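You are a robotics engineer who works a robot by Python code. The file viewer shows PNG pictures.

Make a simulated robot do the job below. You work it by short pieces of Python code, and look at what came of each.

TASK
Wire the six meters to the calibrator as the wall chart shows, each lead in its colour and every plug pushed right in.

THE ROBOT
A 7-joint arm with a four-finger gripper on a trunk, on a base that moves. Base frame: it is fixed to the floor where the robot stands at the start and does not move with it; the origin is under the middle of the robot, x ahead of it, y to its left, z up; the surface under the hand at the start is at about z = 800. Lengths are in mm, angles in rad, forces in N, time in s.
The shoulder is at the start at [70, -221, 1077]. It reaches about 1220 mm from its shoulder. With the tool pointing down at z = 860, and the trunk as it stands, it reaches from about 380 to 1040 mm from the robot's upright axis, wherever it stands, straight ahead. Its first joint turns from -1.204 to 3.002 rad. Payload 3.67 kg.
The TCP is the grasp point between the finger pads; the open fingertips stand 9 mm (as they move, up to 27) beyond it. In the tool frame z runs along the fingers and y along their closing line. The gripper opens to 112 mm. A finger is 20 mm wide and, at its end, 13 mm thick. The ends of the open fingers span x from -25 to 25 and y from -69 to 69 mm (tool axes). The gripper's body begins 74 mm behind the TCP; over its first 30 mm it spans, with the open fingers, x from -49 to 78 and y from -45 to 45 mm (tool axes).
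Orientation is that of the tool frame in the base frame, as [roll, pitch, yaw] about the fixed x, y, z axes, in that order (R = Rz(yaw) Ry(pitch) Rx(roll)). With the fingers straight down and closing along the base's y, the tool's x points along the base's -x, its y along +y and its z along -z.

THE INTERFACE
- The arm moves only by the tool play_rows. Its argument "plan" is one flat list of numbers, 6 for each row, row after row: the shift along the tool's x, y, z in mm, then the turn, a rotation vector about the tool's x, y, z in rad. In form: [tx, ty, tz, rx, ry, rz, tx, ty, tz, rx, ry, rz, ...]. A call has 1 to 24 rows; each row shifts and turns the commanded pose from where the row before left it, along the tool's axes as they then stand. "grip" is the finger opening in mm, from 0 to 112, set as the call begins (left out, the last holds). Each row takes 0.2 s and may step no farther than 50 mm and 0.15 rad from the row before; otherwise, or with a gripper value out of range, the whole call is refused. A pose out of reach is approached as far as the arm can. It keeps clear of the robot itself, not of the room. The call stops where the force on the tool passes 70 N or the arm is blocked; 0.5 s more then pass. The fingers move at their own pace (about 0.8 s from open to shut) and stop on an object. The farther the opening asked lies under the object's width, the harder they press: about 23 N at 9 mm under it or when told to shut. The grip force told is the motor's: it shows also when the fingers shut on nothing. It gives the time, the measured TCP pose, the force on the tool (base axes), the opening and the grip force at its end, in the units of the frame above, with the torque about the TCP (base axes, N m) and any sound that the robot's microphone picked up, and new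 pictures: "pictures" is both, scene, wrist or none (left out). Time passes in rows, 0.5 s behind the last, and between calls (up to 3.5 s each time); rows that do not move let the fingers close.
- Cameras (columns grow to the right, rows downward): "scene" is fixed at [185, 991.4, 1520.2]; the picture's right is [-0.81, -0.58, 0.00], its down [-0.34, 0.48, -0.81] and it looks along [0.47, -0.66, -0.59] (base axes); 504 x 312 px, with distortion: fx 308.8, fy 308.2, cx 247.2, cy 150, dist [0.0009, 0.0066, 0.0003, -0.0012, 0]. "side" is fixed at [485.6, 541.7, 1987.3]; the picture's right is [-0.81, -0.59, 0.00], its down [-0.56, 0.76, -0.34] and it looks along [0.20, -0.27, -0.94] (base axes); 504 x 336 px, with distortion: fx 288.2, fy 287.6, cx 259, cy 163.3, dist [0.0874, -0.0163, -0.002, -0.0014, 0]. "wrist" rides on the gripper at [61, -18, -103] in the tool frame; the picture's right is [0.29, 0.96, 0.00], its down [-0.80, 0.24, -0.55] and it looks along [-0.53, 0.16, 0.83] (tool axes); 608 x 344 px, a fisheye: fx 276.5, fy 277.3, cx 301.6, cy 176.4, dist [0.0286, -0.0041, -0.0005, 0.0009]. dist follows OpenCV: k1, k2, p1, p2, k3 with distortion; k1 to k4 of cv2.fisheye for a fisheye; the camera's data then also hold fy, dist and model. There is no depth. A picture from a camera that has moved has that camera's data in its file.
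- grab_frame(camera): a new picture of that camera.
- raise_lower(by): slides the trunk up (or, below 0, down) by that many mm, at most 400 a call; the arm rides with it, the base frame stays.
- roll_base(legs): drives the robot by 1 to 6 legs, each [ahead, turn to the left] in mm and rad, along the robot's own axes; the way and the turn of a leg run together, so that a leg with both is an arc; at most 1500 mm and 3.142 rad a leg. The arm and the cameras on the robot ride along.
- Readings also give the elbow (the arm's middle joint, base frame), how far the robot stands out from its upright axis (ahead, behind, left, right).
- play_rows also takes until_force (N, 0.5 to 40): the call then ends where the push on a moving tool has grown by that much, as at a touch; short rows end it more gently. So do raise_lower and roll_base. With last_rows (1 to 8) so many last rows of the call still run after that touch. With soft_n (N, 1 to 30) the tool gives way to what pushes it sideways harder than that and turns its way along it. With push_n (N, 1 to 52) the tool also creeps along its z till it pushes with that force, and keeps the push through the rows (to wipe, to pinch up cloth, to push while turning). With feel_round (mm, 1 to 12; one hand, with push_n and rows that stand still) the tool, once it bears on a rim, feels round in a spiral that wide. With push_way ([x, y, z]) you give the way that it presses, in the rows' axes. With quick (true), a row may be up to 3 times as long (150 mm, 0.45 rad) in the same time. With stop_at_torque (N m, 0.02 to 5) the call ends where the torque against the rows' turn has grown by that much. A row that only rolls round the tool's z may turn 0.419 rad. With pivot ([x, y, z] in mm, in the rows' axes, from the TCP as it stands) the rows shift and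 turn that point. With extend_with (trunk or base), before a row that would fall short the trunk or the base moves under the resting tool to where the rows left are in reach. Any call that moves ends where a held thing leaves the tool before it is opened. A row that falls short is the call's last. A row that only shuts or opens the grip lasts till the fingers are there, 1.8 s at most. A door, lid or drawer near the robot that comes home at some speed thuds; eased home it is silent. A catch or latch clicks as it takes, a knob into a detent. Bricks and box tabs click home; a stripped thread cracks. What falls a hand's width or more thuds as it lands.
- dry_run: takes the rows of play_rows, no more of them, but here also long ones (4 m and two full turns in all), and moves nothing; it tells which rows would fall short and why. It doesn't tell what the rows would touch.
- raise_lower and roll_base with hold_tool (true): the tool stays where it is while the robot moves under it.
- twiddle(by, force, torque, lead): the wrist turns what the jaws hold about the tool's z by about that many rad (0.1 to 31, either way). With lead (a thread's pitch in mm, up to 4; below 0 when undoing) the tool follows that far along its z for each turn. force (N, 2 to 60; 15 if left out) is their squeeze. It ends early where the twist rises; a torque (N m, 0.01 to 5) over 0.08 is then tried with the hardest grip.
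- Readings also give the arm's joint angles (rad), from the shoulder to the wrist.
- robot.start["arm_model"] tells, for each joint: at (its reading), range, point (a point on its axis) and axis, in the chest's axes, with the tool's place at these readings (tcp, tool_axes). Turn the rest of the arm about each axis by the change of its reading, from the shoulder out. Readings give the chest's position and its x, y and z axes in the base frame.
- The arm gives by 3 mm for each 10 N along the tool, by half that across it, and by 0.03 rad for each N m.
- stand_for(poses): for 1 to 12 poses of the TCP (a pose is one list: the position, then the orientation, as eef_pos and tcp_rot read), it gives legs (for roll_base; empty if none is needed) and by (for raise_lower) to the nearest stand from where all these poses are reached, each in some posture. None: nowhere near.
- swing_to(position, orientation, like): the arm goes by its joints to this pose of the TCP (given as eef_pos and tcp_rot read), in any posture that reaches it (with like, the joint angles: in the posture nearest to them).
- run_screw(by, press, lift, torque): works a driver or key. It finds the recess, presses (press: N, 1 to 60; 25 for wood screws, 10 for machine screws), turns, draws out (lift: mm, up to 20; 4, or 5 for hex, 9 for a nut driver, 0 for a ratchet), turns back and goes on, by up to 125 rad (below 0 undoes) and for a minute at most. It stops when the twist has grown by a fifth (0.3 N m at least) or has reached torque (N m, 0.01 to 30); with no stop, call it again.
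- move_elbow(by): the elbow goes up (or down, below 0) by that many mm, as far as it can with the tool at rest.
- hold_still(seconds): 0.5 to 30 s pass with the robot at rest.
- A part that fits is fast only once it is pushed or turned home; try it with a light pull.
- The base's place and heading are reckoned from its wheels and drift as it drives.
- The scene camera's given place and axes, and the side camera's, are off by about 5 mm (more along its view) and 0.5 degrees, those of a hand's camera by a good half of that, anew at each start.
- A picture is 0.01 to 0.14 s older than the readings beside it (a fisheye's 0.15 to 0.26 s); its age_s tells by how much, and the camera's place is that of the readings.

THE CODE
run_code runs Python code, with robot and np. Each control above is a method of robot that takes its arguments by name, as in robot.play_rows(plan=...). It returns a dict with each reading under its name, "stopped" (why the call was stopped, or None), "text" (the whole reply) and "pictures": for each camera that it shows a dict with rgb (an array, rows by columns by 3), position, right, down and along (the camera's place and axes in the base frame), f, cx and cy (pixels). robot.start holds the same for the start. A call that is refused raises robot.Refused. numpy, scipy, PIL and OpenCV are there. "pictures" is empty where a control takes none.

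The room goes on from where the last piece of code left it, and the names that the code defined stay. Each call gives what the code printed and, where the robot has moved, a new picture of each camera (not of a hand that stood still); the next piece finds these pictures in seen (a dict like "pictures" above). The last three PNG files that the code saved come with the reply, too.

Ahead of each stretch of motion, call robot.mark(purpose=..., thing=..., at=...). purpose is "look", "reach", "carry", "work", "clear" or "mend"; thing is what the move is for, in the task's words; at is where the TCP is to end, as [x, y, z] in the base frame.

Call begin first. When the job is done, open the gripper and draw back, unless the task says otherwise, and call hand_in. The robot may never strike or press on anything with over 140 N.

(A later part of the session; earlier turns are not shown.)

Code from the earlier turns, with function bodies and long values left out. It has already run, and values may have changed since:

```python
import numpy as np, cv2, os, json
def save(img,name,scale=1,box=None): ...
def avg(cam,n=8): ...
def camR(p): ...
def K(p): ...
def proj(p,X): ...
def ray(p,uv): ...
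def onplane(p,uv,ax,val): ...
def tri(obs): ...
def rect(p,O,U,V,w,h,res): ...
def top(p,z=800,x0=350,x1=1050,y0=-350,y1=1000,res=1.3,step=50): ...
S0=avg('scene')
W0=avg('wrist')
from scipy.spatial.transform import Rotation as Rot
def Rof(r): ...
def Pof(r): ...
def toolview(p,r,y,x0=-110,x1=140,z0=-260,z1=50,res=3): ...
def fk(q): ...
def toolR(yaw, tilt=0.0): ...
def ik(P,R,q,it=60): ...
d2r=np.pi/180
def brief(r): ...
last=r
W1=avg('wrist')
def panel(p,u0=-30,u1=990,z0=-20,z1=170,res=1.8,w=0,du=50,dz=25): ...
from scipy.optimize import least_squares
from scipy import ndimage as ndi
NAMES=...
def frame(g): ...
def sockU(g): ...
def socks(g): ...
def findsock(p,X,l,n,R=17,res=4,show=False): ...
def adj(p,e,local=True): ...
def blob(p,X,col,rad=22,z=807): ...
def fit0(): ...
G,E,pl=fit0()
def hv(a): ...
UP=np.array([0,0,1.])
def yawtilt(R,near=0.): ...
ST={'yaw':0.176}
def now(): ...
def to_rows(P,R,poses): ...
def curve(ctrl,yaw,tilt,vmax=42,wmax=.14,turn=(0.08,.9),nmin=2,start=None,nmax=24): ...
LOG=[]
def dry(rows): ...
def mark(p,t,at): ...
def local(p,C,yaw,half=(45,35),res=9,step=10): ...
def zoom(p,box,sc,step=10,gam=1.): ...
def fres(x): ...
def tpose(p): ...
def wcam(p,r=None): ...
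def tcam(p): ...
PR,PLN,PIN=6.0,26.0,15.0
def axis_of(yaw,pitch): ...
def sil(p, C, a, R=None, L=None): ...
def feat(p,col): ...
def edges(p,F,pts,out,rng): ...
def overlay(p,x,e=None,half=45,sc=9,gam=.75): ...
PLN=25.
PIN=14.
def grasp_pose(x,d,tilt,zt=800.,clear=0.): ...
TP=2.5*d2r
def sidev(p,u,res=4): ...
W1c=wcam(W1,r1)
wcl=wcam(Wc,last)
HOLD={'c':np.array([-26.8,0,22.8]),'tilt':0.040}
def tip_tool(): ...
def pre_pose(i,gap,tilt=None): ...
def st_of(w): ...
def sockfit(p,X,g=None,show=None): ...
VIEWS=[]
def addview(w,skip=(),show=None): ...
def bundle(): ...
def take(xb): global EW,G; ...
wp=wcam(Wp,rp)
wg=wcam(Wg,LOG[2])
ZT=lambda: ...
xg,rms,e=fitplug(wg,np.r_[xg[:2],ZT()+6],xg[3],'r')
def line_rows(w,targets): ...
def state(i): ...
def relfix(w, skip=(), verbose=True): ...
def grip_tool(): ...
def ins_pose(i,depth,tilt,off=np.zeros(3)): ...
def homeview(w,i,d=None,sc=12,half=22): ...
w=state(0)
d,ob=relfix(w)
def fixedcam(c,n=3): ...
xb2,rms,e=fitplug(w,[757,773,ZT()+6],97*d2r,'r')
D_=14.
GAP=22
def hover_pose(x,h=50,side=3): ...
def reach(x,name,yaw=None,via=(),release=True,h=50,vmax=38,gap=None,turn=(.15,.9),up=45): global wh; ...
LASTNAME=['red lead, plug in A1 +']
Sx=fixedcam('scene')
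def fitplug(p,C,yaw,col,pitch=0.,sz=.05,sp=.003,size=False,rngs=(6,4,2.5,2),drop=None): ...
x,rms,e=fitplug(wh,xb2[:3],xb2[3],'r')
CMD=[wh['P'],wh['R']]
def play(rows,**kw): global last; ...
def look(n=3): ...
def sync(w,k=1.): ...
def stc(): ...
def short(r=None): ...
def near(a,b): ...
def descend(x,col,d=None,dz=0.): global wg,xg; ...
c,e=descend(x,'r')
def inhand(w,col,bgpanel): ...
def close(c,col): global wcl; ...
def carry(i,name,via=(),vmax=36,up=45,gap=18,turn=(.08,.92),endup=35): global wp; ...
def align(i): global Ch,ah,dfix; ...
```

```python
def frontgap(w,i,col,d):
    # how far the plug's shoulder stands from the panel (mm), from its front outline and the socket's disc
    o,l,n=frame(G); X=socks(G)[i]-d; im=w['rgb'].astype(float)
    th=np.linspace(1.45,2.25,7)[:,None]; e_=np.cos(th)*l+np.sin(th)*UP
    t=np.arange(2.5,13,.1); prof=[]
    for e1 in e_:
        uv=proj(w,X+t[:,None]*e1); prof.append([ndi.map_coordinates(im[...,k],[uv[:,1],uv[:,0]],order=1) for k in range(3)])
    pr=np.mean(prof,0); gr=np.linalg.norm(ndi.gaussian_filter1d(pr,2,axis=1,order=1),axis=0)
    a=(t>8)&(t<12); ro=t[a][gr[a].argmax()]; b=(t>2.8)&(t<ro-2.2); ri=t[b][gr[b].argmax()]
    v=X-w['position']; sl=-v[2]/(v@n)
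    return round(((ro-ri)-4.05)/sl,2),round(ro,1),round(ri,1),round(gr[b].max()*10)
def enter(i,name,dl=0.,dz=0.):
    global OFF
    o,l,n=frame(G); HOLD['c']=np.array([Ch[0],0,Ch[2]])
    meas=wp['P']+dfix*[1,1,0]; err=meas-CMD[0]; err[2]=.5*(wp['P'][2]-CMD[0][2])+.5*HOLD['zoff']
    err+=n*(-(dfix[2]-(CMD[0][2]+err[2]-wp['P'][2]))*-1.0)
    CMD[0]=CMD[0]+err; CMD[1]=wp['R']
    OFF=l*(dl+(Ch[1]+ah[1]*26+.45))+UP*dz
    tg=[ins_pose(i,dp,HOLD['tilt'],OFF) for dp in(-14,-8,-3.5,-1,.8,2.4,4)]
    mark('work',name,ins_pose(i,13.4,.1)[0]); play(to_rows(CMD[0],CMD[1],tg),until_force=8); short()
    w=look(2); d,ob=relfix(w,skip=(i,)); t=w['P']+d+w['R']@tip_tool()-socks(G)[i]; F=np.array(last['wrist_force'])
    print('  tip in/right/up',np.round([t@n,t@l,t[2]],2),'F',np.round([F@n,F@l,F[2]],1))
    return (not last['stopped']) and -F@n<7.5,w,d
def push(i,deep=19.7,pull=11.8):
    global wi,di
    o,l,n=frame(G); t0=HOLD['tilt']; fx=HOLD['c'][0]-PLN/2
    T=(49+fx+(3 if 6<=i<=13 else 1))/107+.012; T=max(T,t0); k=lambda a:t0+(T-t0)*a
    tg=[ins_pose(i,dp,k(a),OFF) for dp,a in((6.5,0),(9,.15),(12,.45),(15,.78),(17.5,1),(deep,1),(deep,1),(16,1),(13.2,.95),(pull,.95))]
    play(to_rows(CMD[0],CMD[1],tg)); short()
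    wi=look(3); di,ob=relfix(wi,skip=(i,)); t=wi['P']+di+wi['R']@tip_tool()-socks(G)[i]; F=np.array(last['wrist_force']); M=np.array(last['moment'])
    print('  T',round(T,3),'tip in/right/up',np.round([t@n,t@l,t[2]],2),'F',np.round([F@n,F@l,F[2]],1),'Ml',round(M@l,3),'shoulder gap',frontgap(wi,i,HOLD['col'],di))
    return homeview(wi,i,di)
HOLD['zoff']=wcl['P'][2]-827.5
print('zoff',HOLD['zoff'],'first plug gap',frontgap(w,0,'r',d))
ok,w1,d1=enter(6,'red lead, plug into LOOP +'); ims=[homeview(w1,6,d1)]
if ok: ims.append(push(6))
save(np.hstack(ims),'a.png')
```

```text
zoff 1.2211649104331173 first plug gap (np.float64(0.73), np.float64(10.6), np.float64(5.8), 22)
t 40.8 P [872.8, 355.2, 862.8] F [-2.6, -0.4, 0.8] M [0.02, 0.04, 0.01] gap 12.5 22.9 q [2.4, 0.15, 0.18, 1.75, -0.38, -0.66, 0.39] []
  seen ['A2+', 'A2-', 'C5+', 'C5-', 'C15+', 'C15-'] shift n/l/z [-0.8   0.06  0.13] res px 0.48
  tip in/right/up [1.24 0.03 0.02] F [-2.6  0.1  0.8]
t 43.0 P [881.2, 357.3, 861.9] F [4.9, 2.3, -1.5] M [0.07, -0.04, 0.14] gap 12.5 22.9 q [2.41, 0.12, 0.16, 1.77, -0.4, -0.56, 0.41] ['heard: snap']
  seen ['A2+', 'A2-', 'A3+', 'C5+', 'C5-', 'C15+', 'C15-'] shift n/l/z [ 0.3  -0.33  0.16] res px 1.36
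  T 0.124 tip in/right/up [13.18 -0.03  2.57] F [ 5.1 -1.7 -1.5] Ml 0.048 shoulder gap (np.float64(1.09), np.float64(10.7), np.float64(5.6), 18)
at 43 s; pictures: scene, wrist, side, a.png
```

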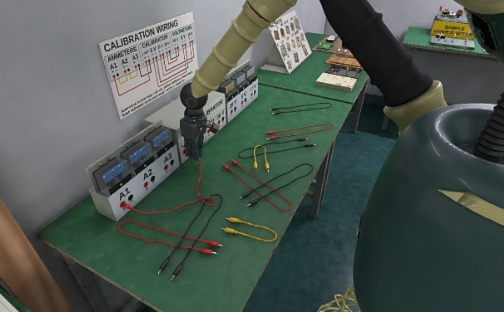

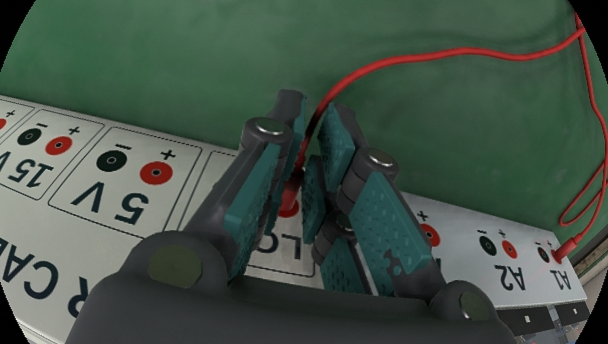

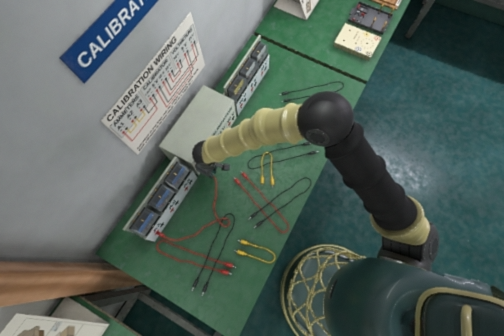

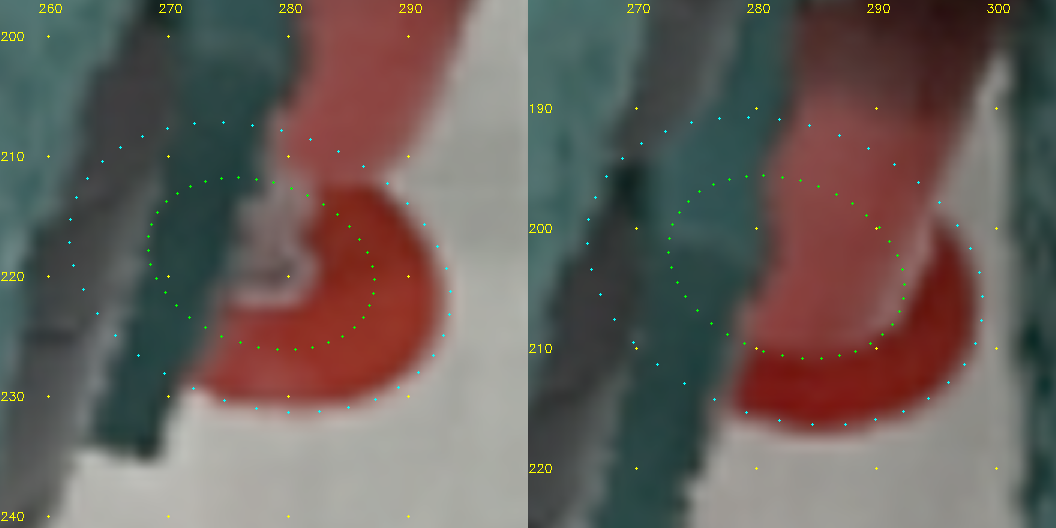

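```python
def reach(x,name,yaw=None,via=(),h=50,vmax=38,gap=None,turn=(.15,.9),up=45,side=6):
    global wh
    yaw=x[3] if yaw is None else yaw
    Hh,Pg=hover_pose(x,h,side); o,l,n=frame(G); P0=CMD[0]
    ctrl=[P0+UP*up*.6-n*6,P0+UP*(up+15)-n*35]+list(via)+[Hh+UP*35,Hh]
    rows,ps=curve(ctrl,yaw,TP,vmax=vmax,start=stc(),turn=turn)
    t=dry(rows)
    if 'every row' not in t: print(t); return False
    if len(rows)+1>24:
        k=max(5,len(rows)-24)
        mark('clear',LASTNAME[0],ps[k-1][0]); play([[0]*6]+list(rows[:k]),grip=gap or GAP)
        mark('reach',name,Pg); play(rows[k:])
    else:
        mark('reach',name,Pg); play([[0]*6]+list(rows),grip=gap or GAP)
    short(); wh=look(); sync(wh,.7); return True
def px(xy,yawdeg): return np.array([xy[0],xy[1],ZT()+6,yawdeg*d2r,0,PR,PLN])
def tops(z=None,box=(430,1000,-300,850),res=1.5,cams=('scene','side')):
    return [top(fixedcam(c),z or ZT()+5,*box,res) for c in cams]
x0=px((656.5,717),99.7)
if reach(x0,'black lead, first plug',via=[[740,540,925]]):
    x,rms,e=fitplug(wh,x0[:3],x0[3],'k'); print(np.round(x,2),rms,x[3]/d2r)
    save(overlay(wh,x,e,half=50),'a.png'); save(tops(cams=('scene',))[0],'b.png')
```

```text
t 48.0 P [667.0, 690.5, 878.0] F [0.7, -0.4, -1.1] M [-0.01, -0.01, 0.04] gap 22.5 0.0 q [2.32, -0.06, 0.77, 1.79, -0.7, -0.77, -0.42] []
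  track err [ 0.43  0.41 -0.02] [ 0.0012  0.0012 -0.0019]
[658.09 715.8  806.94   1.77  -0.     5.98  25.  ] (0.28, 32) 101.57823664432755
at 48 s; pictures: scene, wrist, side, a.png, b.png
```

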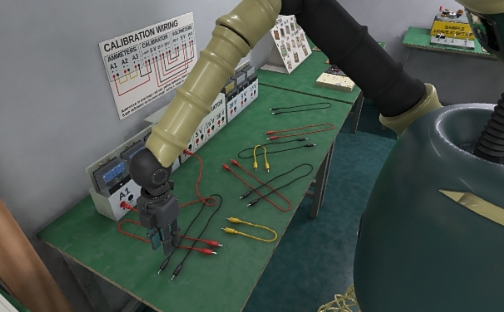

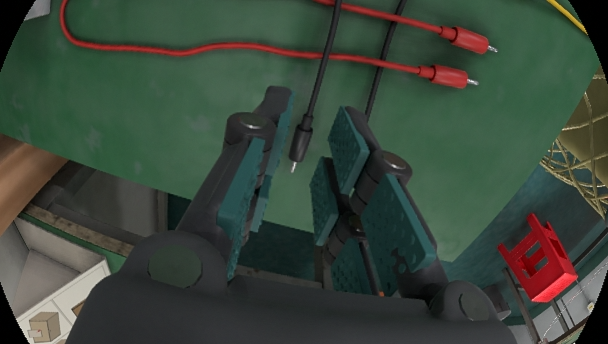

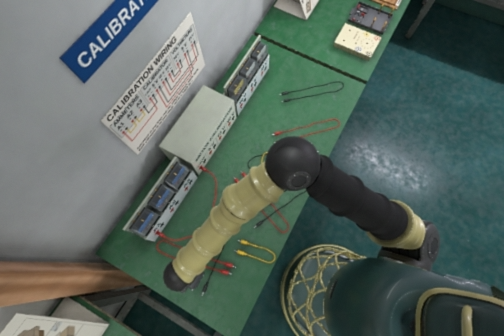

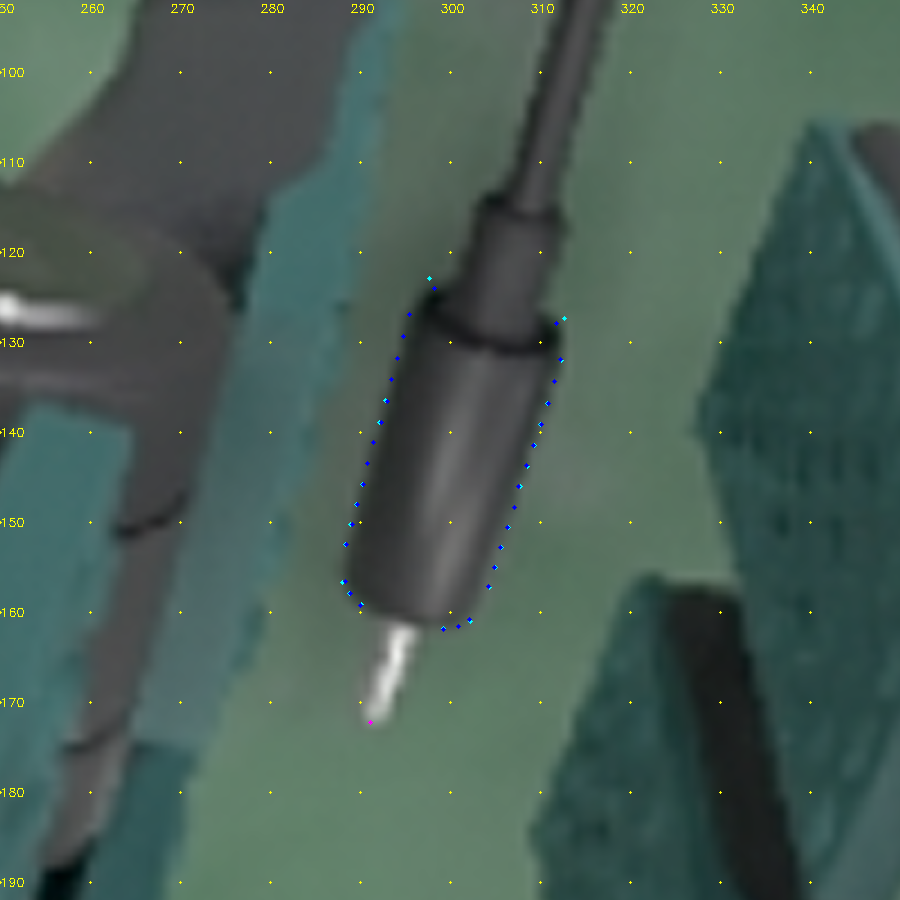

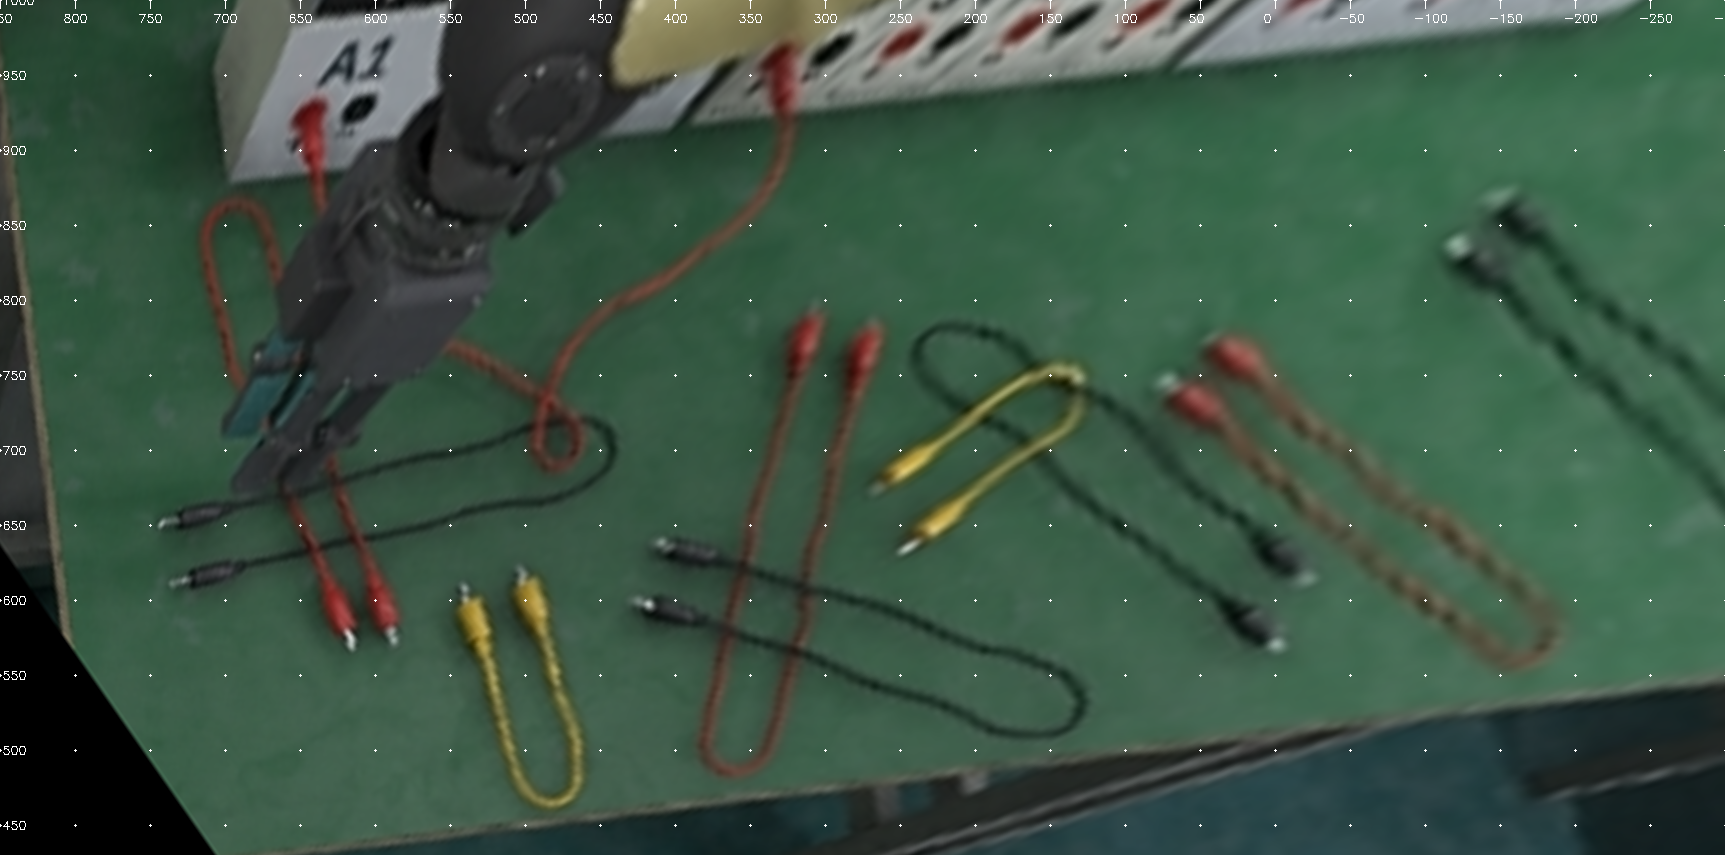

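```python
def footprint(w,x,d=None,gap=None,z=None,half=(70,60),res=6):
    gap=gap or last['finger_gap']; Pg,Rg=grasp_pose(x,d or D_,TP,ZT()); C=np.array([Pg[0],Pg[1],z or ZT()+3])
    im=local(w,C,x[3],half=half,res=res,step=20)
    for a0,a1 in((-25,-5),(5,25)):
        for sg in(1,-1):
            p0=(int((sg*gap/2+half[1])*res),int((half[0]-a0-1)*res)); p1=(int((sg*(gap/2+13)+half[1])*res),int((half[0]-a1-1)*res))
            cv2.rectangle(im,p0,p1,(0,255,255),1)
    return im
save(footprint(wh,x),'a.png')
```

```text
at 48 s; pictures: a.png
```

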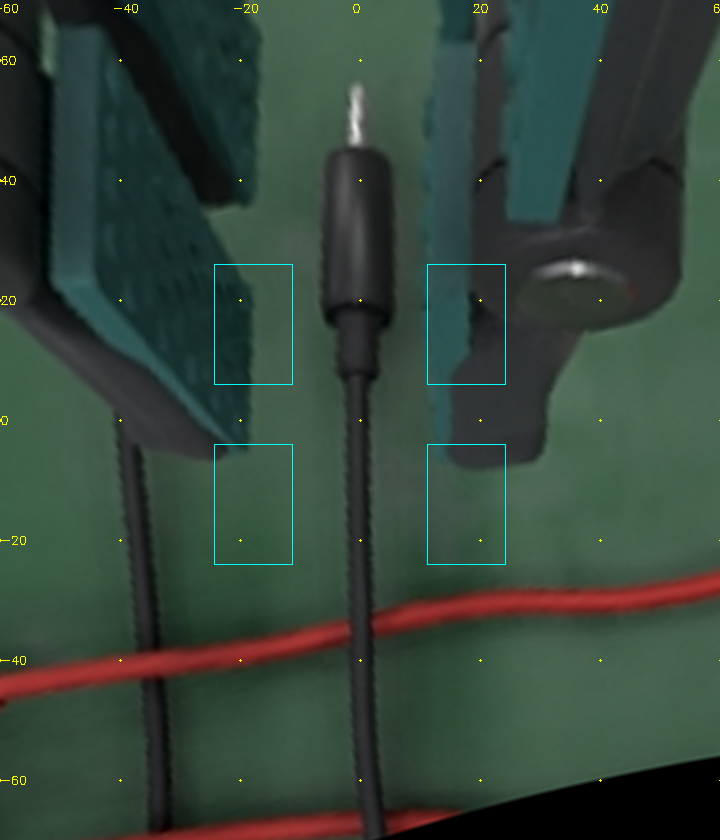

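```python
def close(c,col):
    global wcl
    dz=np.clip(c[2]-22.1,0,3) if last['wrist_force'][2]<1.8 else 0
    if dz<.7: dz=0
    play([[0,0,dz,0,0,0],[0]*6] if dz else [[0]*6],grip=0); short(); wcl=look()
    fz=(last.get('mean force') or last['wrist_force'])[2]
    zoff=.5*(wcl['P'][2]-CMD[0][2])+.5*ZO[0]; P=wcl['P'].copy(); P[2]=CMD[0][2]+zoff
    c2=wcl['R'].T@(xg[:3]-P); HOLD['c']=np.array([c2[0],0,c2[2]+.2]); HOLD['tilt']=yawtilt(wcl['R'])[1]-xg[4]; HOLD['col']=col
    HOLD['zoff']=zoff-.3*max(fz,0)
    C,a,e=inhand(wcl,col,False); print('  held',np.round(HOLD['c'],2),round(HOLD['tilt'],3),'zoff',round(zoff,2),'fz',fz,'by picture',np.round(C,2),np.round(a,3))
    return 11<last['finger_gap']<13.5
ZO=[0.]
def pick(x,col,d=None):
    c,e=descend(x,col,d); ZO[0]=wg['P'][2]-CMD[0][2]
    if last['wrist_force'][2]>5 or abs(c[1])>3.5 or abs(c[0]+25+(d or D_)-PLN/2)>2.5:
        print('CHECK'); save(overlay(wg,xg,e,half=70,sc=6),'b.png'); return False
    return close(c,col)
if pick(x,'k'):
    if carry(5,'black lead, plug to A3 -',via=[[690,620,925]]):
        save(align(5),'a.png'); sync(wp,0)
```

```text
t 49.5 P [662.1, 688.3, 827.8] F [0.5, 0.9, -0.7] M [0.03, 0.01, 0.0] gap 22.5 0.0 q [2.27, -0.08, 0.74, 1.8, -0.75, -0.7, -0.41] []
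  plug in tool [-26.46   0.41  22.29] (0.38, 32) dyaw -0.004 z 827.93 aim 827.9
t 50.3 P [662.1, 688.2, 827.7] F [-0.2, -0.5, -0.4] M [-0.01, -0.02, 0.02] gap 12.2 23.0 q [2.27, -0.08, 0.74, 1.81, -0.75, -0.7, -0.41] []
  held [-26.61   0.    22.45] 0.048 zoff -0.02 fz -0.03 by picture [-28.13  -0.19  22.52] [-0.999 -0.002  0.048]
t 54.0 P [843.2, 425.5, 863.2] F [0.4, 0.4, 0.7] M [-0.02, 0.0, -0.01] gap 12.8 22.7 q [2.41, 0.04, 0.23, 1.77, -0.32, -0.63, 0.45] []
  seen ['A1+', 'A1-', 'A3-', 'L+', 'L-', 'C5+', 'C5-'] shift n/l/z [ 1.36  0.2  -0.56] res px 0.33
  in hand [-28.23  -0.39  22.52] [-0.999  0.008  0.048] was [-26.61   0.    22.45]
  track err [-1.24 -0.41  0.94] [0.003  0.0018 0.0024]
at 54 s; pictures: scene, wrist, side, a.png
```

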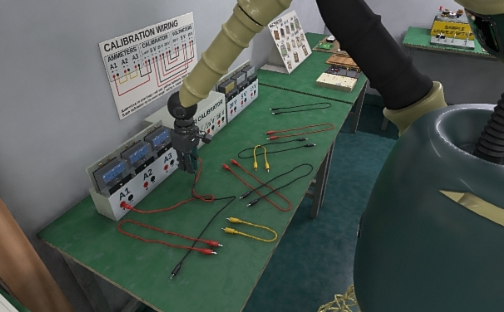

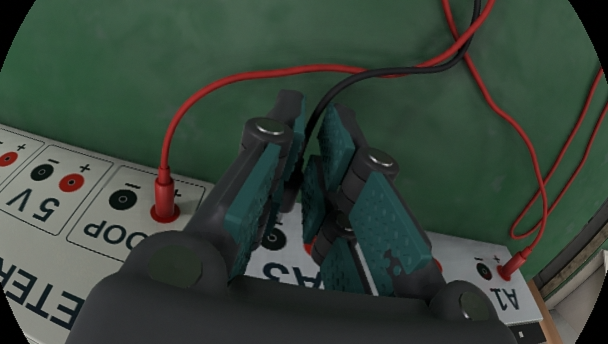

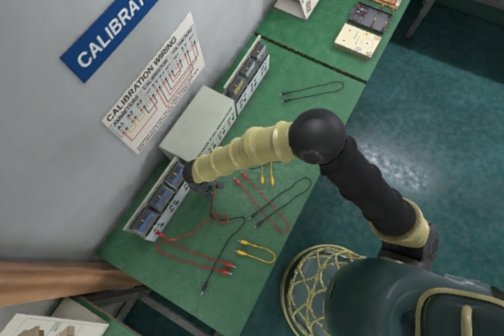

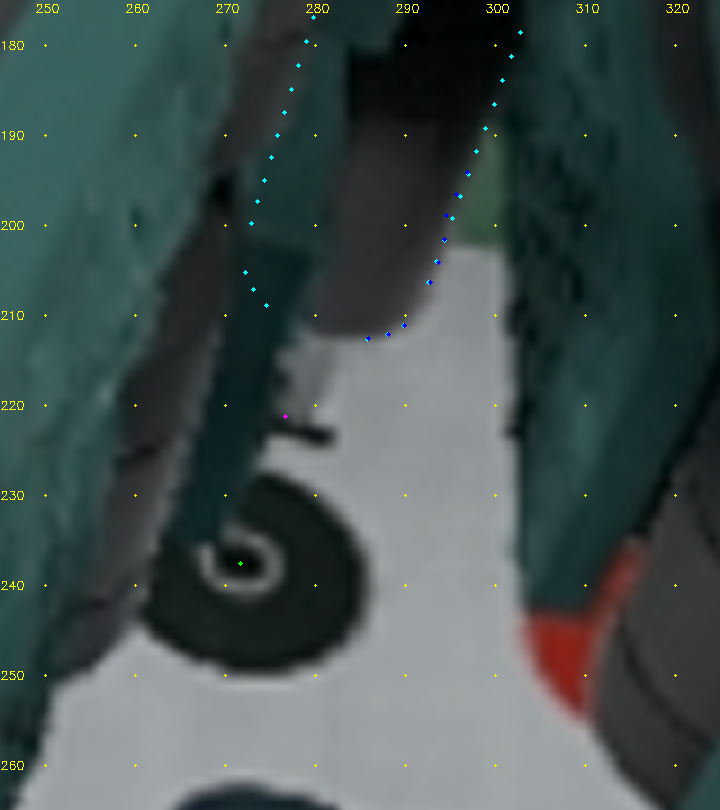

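```python
def seated(w,i,col,d=None):
    # fits the rear shoulder and sides of a plugged-in plug: gap of its front to the panel, and its pitch
    o,l,n=frame(G); X=socks(G)[i]-(0 if d is None else d); F=feat(w,col) if col!='k' else -w['rgb'].astype(float).mean(2)
    c=np.round(proj(w,X-n*12)).astype(int); half=int(np.clip(5200/np.linalg.norm(X-w['position']),14,34)); sc=int(560/(2*half))
    box=(c[0]-half,c[1]-half,c[0]+half,c[1]+half); im=zoom(w,box,sc,gam=.6,step=20); th=np.linspace(0,2*np.pi,36)[:,None]
    for dep,rad,cl in((0,10,(0,255,255)),(0,6,(0,255,0)),(25,6,(0,255,0)),(35,3.6,(255,255,0))):
        for u in proj(w,X-n*dep+rad*(np.cos(th)*l+np.sin(th)*UP)): cv2.circle(im,tuple(np.round((u-box[:2])*sc).astype(int).tolist()),1,cl,-1)
    cv2.putText(im,NAMES[i],(20,40),0,.8,(255,255,0),2)
    return cv2.resize(im,(560,560))
save(np.hstack([seated(wp,6,'r',dfix),seated(wp,0,'r',dfix)]),'a.png')
save(np.hstack([zoom(q,(260,150,320,230),10,gam=.6) for q in(wg,wcl,wp)]),'b.png')
print(frontgap(wp,6,'r',dfix))
```

```text
(np.float64(0.52), np.float64(10.0), np.float64(5.5), 12)
at 54 s; pictures: a.png, b.png
```

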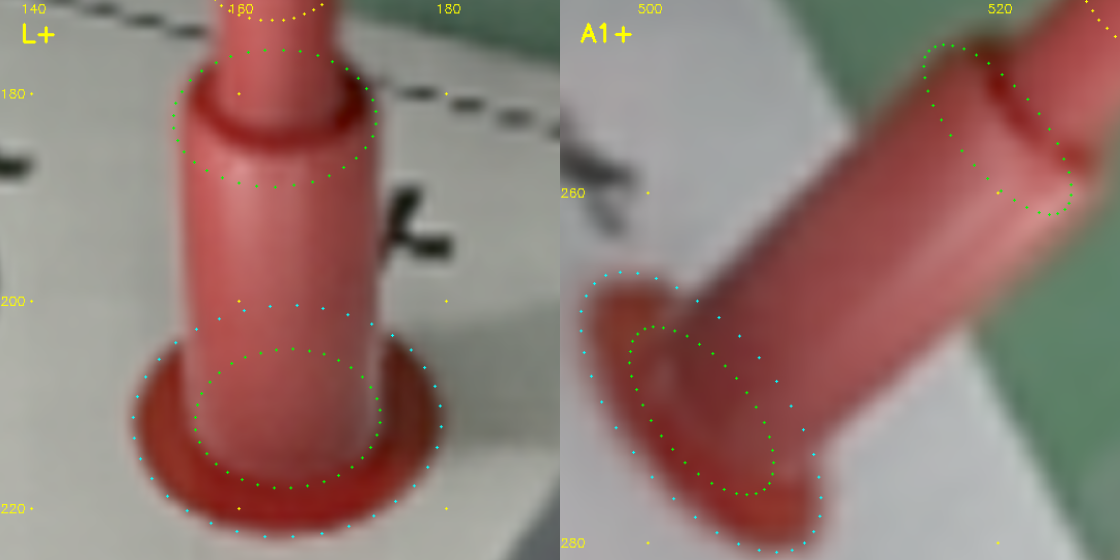

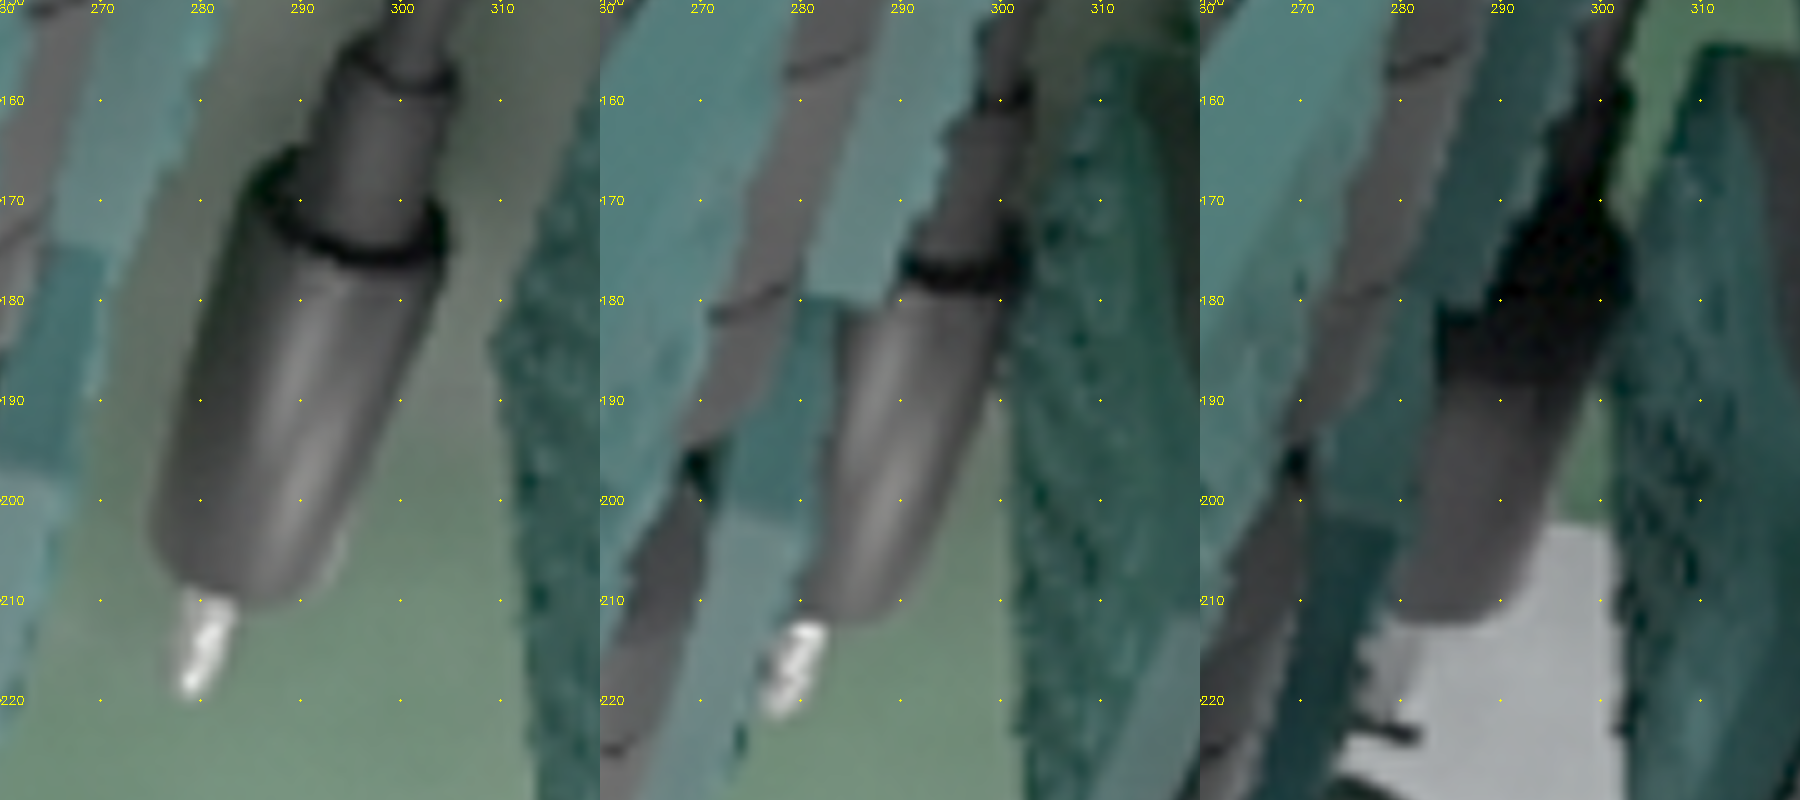

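```python
wq=look(16)
def axisview(w,i,d,res=14):
    # picture laid on the plane through the socket's axis that faces the camera
    o,l,n=frame(G); X=socks(G)[i]-d; v=w['position']-X; e1=v-(v@n)*n; e1/=np.linalg.norm(e1); e2=np.cross(n,e1)
    q=dict(w); q['rgb']=(255*(w['rgb']/255.)**.65).astype(np.uint8)
    im=rect(q,X+n*16-e2*16,-n,e2,66,32,res).copy()
    for a in range(-15,50,5):
        cv2.putText(im,str(a),(int((a+16)*res)-6,12),0,.4,(255,255,0),1)
        for b in(-12,-6,0,6,12): cv2.circle(im,(int((a+16)*res),int((b+16)*res)),1,(255,255,0),-1)
    print(NAMES[i],'view from normal',round(np.degrees(np.arctan2(v@e1,-v@n)),1),'e1 l/z',np.round([e1@l,e1[2]],2),'e2 l/z',np.round([e2@l,e2[2]],2),'dist',round(np.linalg.norm(v)))
    return im
free=[(wg,xg)]
def freeview(w,x,res=14):
    a=axis_of(x[3],x[4]); X=x[:3]+a*12.5; v=w['position']-X; e1=v-(v@a)*a; e1/=np.linalg.norm(e1); e2=np.cross(a,e1)
    q=dict(w); q['rgb']=(255*(w['rgb']/255.)**.65).astype(np.uint8)
    im=rect(q,X+a*16-e2*16,-a,e2,66,32,res).copy()
    for t in range(-15,50,5):
        cv2.putText(im,str(t),(int((t+16)*res)-6,12),0,.4,(255,255,0),1)
        for b in(-12,-6,0,6,12): cv2.circle(im,(int((t+16)*res),int((b+16)*res)),1,(255,255,0),-1)
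    print('free view from axis',round(np.degrees(np.arctan2(v@e1,-v@a)),1)); return im
xr,rms,e=fitplug(wh,[592,623,ZT()+6],200*d2r,'r'); print(xr,rms)
save(np.vstack([np.hstack([axisview(wq,0,dfix),axisview(wq,6,dfix)]),np.hstack([freeview(wh,xr),freeview(wg,xg)])]),'a.png')
```

```text
[594.49070935 624.5926672  806.93958216   3.53226444  -0.00013298   6.01562384  24.99720155] (0.25, 32)
A1+ view from normal 63.4 e1 l/z [0.9  0.43] e2 l/z [ 0.43 -0.9 ] dist 308
L+ view from normal 43.4 e1 l/z [-0.4   0.91] e2 l/z [0.91 0.4 ] dist 190
free view from axis 57.5
free view from axis 48.6
at 54 s; pictures: a.png
```

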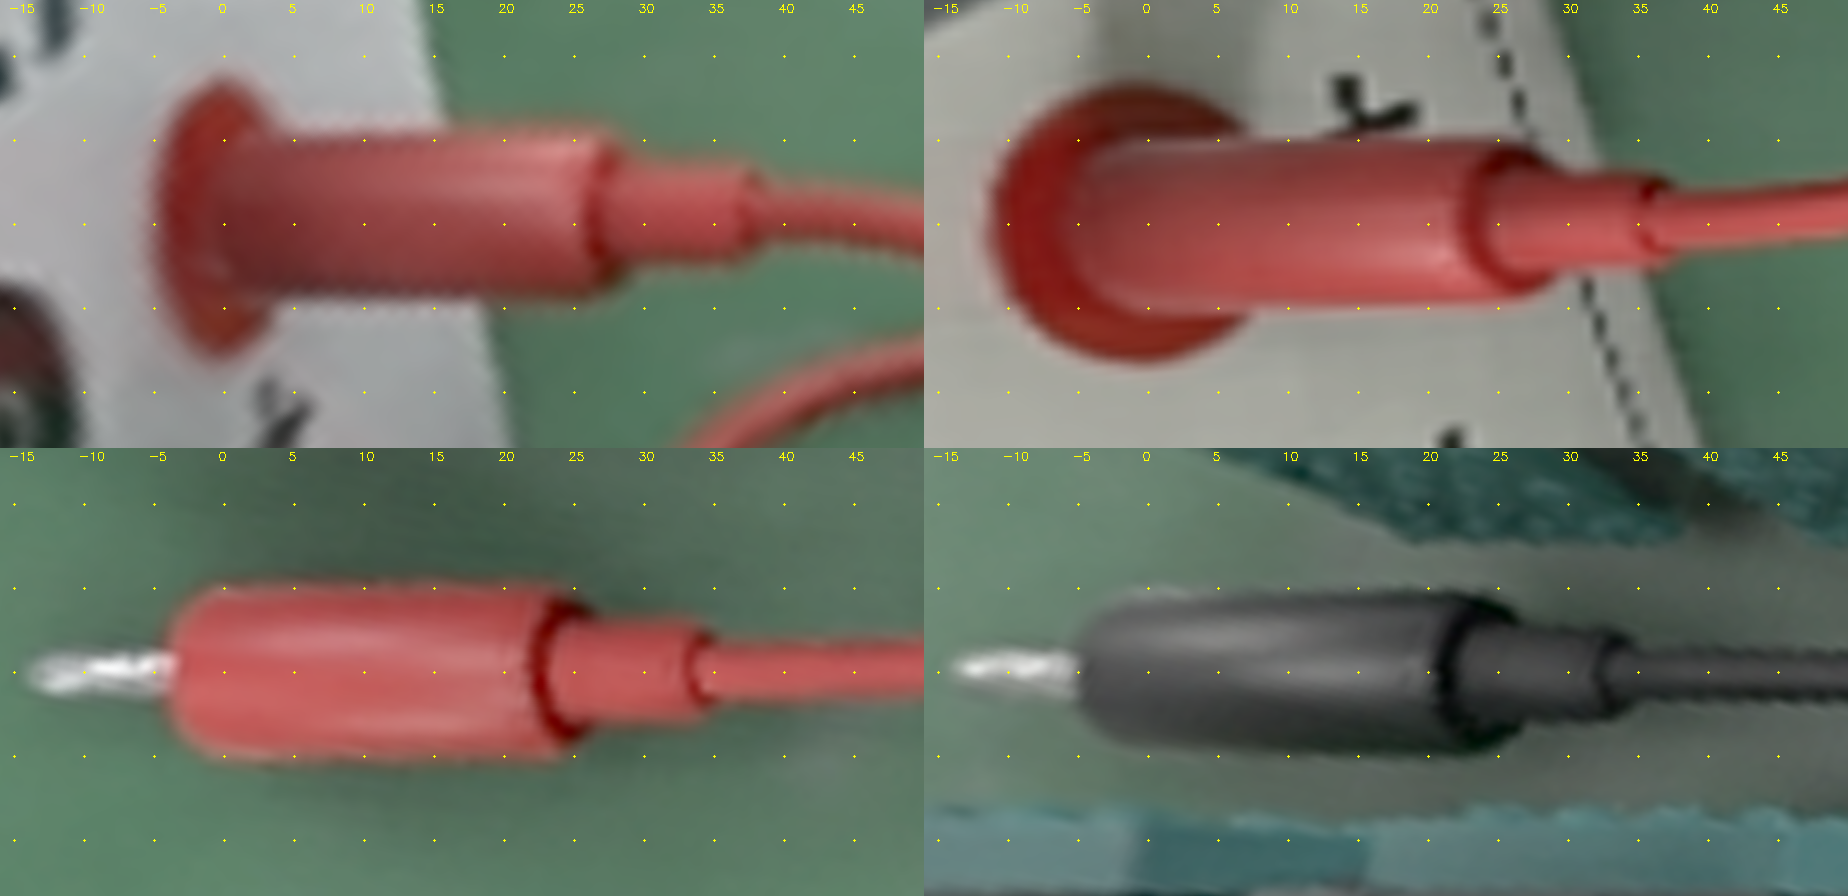

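```python
def midfix():
    global Ch
    dx=Ch[0]-HOLD['c'][0]; Ch=Ch+np.array([-dx*.5,0,dx*.5*1.2])
def let_go(i):
    global wr,dr
    mark('clear',LASTNAME[0],CMD[0]); play([[0]*6],grip=GAP); short()
    wr=look(4); dr,ob=relfix(wr,skip=(i,)); print('  released gap',frontgap(wr,i,HOLD['col'],dr)); return axisview(wr,i,dr,res=10)
def insert(i,name,**kw):
    LASTNAME[0]=name
    ok,w1,d1=enter(i,name,**kw); ims=[homeview(w1,i,d1)]
    if ok: ims.append(push(i,deep=20.3,pull=12.4))
    save(np.hstack(ims),'a.png'); return ok
midfix()
insert(5,'black lead, plug into A3 -')
```

```text
STOPPED stopped in row 7: the force on the tool changed by as much as was asked; the commanded pose now lies on the row's line, as far along as the tool got
t 55.8 P [858.5, 428.2, 860.9] F [-2.8, 0.9, 0.5] M [-0.04, 0.08, 0.03] gap 12.5 22.8 q [2.38, 0.04, 0.23, 1.73, -0.33, -0.65, 0.46] []
  seen ['A1+', 'A1-', 'A2+', 'L+', 'L-', 'C5+', 'C5-'] shift n/l/z [ 0.43  0.23 -0.29] res px 0.29
  tip in/right/up [-2.14 -0.47 -0.66] F [-2.7 -1.2  0.5]
at 56 s; pictures: scene, wrist, side, a.png
```

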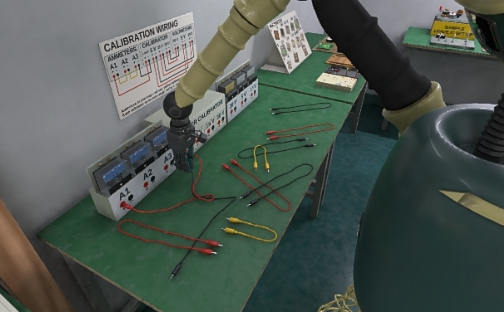

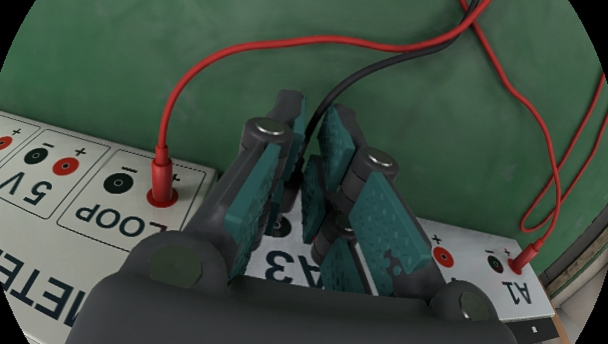

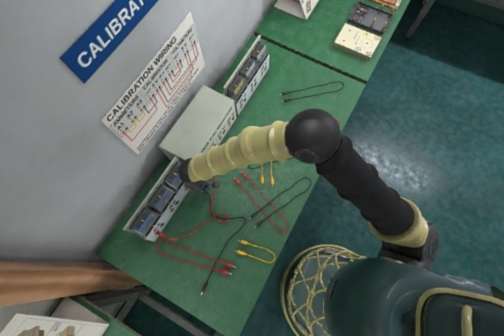

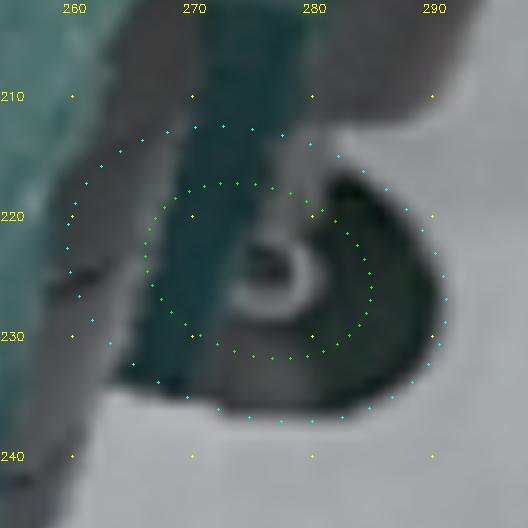

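```python
def reenter(i,dz=0.,dl=0.):
    global OFF
    o,l,n=frame(G); w=look(2); d,ob=relfix(w,skip=(i,),verbose=False)
    CMD[0]=w['P']+d*[1,1,0]+n*.5; CMD[1]=w['R']; OFF=OFF+l*dl+UP*dz
    tg=[ins_pose(i,dp,HOLD['tilt'],OFF) for dp in(-3.5,-3,-1,.8,2.4,4)]
    mark('mend',LASTNAME[0],ins_pose(i,13.4,.1)[0]); play(to_rows(CMD[0],CMD[1],tg),until_force=10); short()
    w=look(2); d,ob=relfix(w,skip=(i,)); t=w['P']+d+w['R']@tip_tool()-socks(G)[i]; F=np.array(last['wrist_force'])
    print('  tip in/right/up',np.round([t@n,t@l,t[2]],2),'F',np.round([F@n,F@l,F[2]],1))
    return (not last['stopped']) and -F@n<7.5 and t@n>.3,w,d
HOLD['c']=np.array([-28.4,0,22.8]); print(OFF)
ok,w1,d1=reenter(5); ims=[homeview(w1,5,d1)]
if ok: mark('work',LASTNAME[0],ins_pose(5,13.4,.1)[0]); ims.append(push(5,deep=20.3,pull=12.4))
save(np.hstack(ims),'a.png')
```

```text
[ 0.03327823 -0.27271416  0.        ]
t 57.4 P [863.1, 427.5, 863.5] F [-4.9, 0.2, 2.1] M [0.01, -0.04, 0.05] gap 12.5 23.0 q [2.38, 0.04, 0.23, 1.72, -0.33, -0.65, 0.46] []
  seen ['A1+', 'A1-', 'A2+', 'L+', 'L-', 'C5+', 'C5-'] shift n/l/z [-0.19  0.1  -0.2 ] res px 0.31
  tip in/right/up [2.36 0.3  1.05] F [-4.8 -0.8  2.1]
t 59.6 P [872.0, 429.6, 861.6] F [4.5, 3.6, -2.6] M [0.06, 0.01, 0.17] gap 12.5 22.7 q [2.38, 0.03, 0.22, 1.73, -0.34, -0.6, 0.46] ['heard: snap']
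  seen ['A1+', 'A1-', 'A2+', 'A2-', 'L+', 'L-', 'C5+', 'C5-'] shift n/l/z [ 0.59  0.1  -0.66] res px 0.36
  T 0.097 tip in/right/up [14.04  0.14  1.2 ] F [ 4.9 -3.  -2.6] Ml -0.003 shoulder gap (np.float64(-0.05), np.float64(9.9), np.float64(5.9), 19)
at 60 s; pictures: scene, wrist, side, a.png
```

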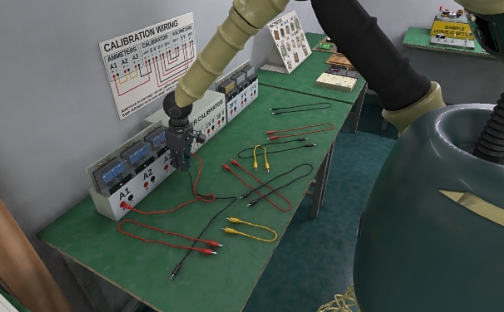

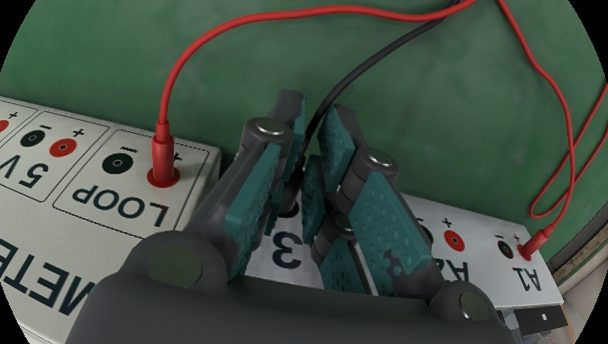

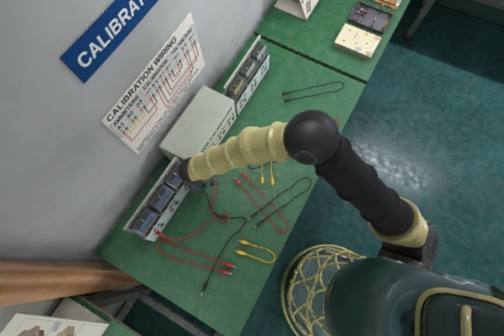

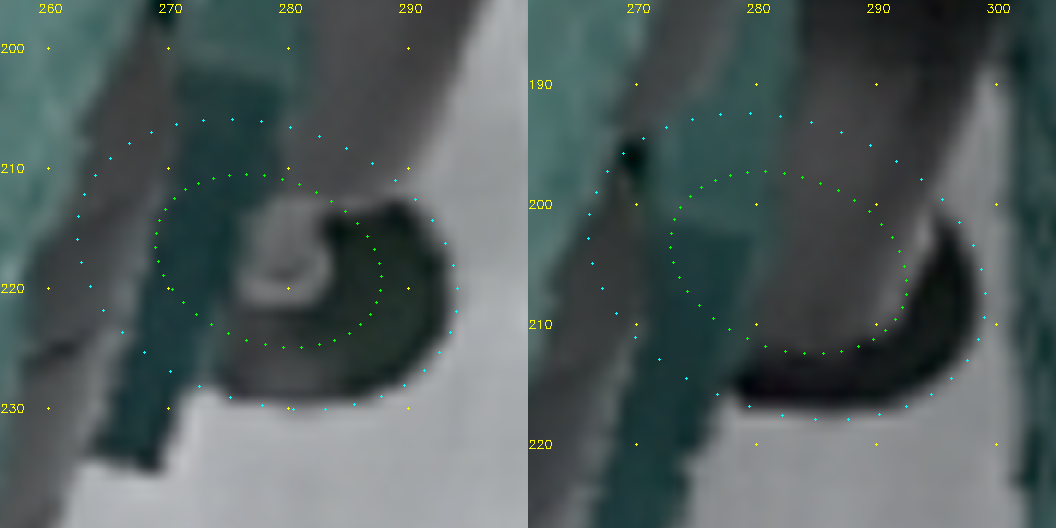

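```python
W0a=dict(W0); W0a['rgb']=(255*(W0['rgb']/255.)**.7).astype(np.uint8)
W1a=dict(W1c); W1a['rgb']=(255*(W1['rgb']/255.)**.7).astype(np.uint8)
save(np.hstack([top(W0a,803,660,800,90,250,6),top(W1a,803,660,800,90,250,6)]),'a.png')
Sx=adj(S0,E['scene']); Sx['rgb']=(255*(S0['rgb']/255.)**.7).astype(np.uint8)
save(np.hstack([top(W0a,803,520,660,280,440,6),top(Sx,803,520,660,280,440,6)]),'b.png')
save(tops(cams=('scene',))[0],'c.png')
```

```text
at 60 s; pictures: a.png, b.png, c.png
```

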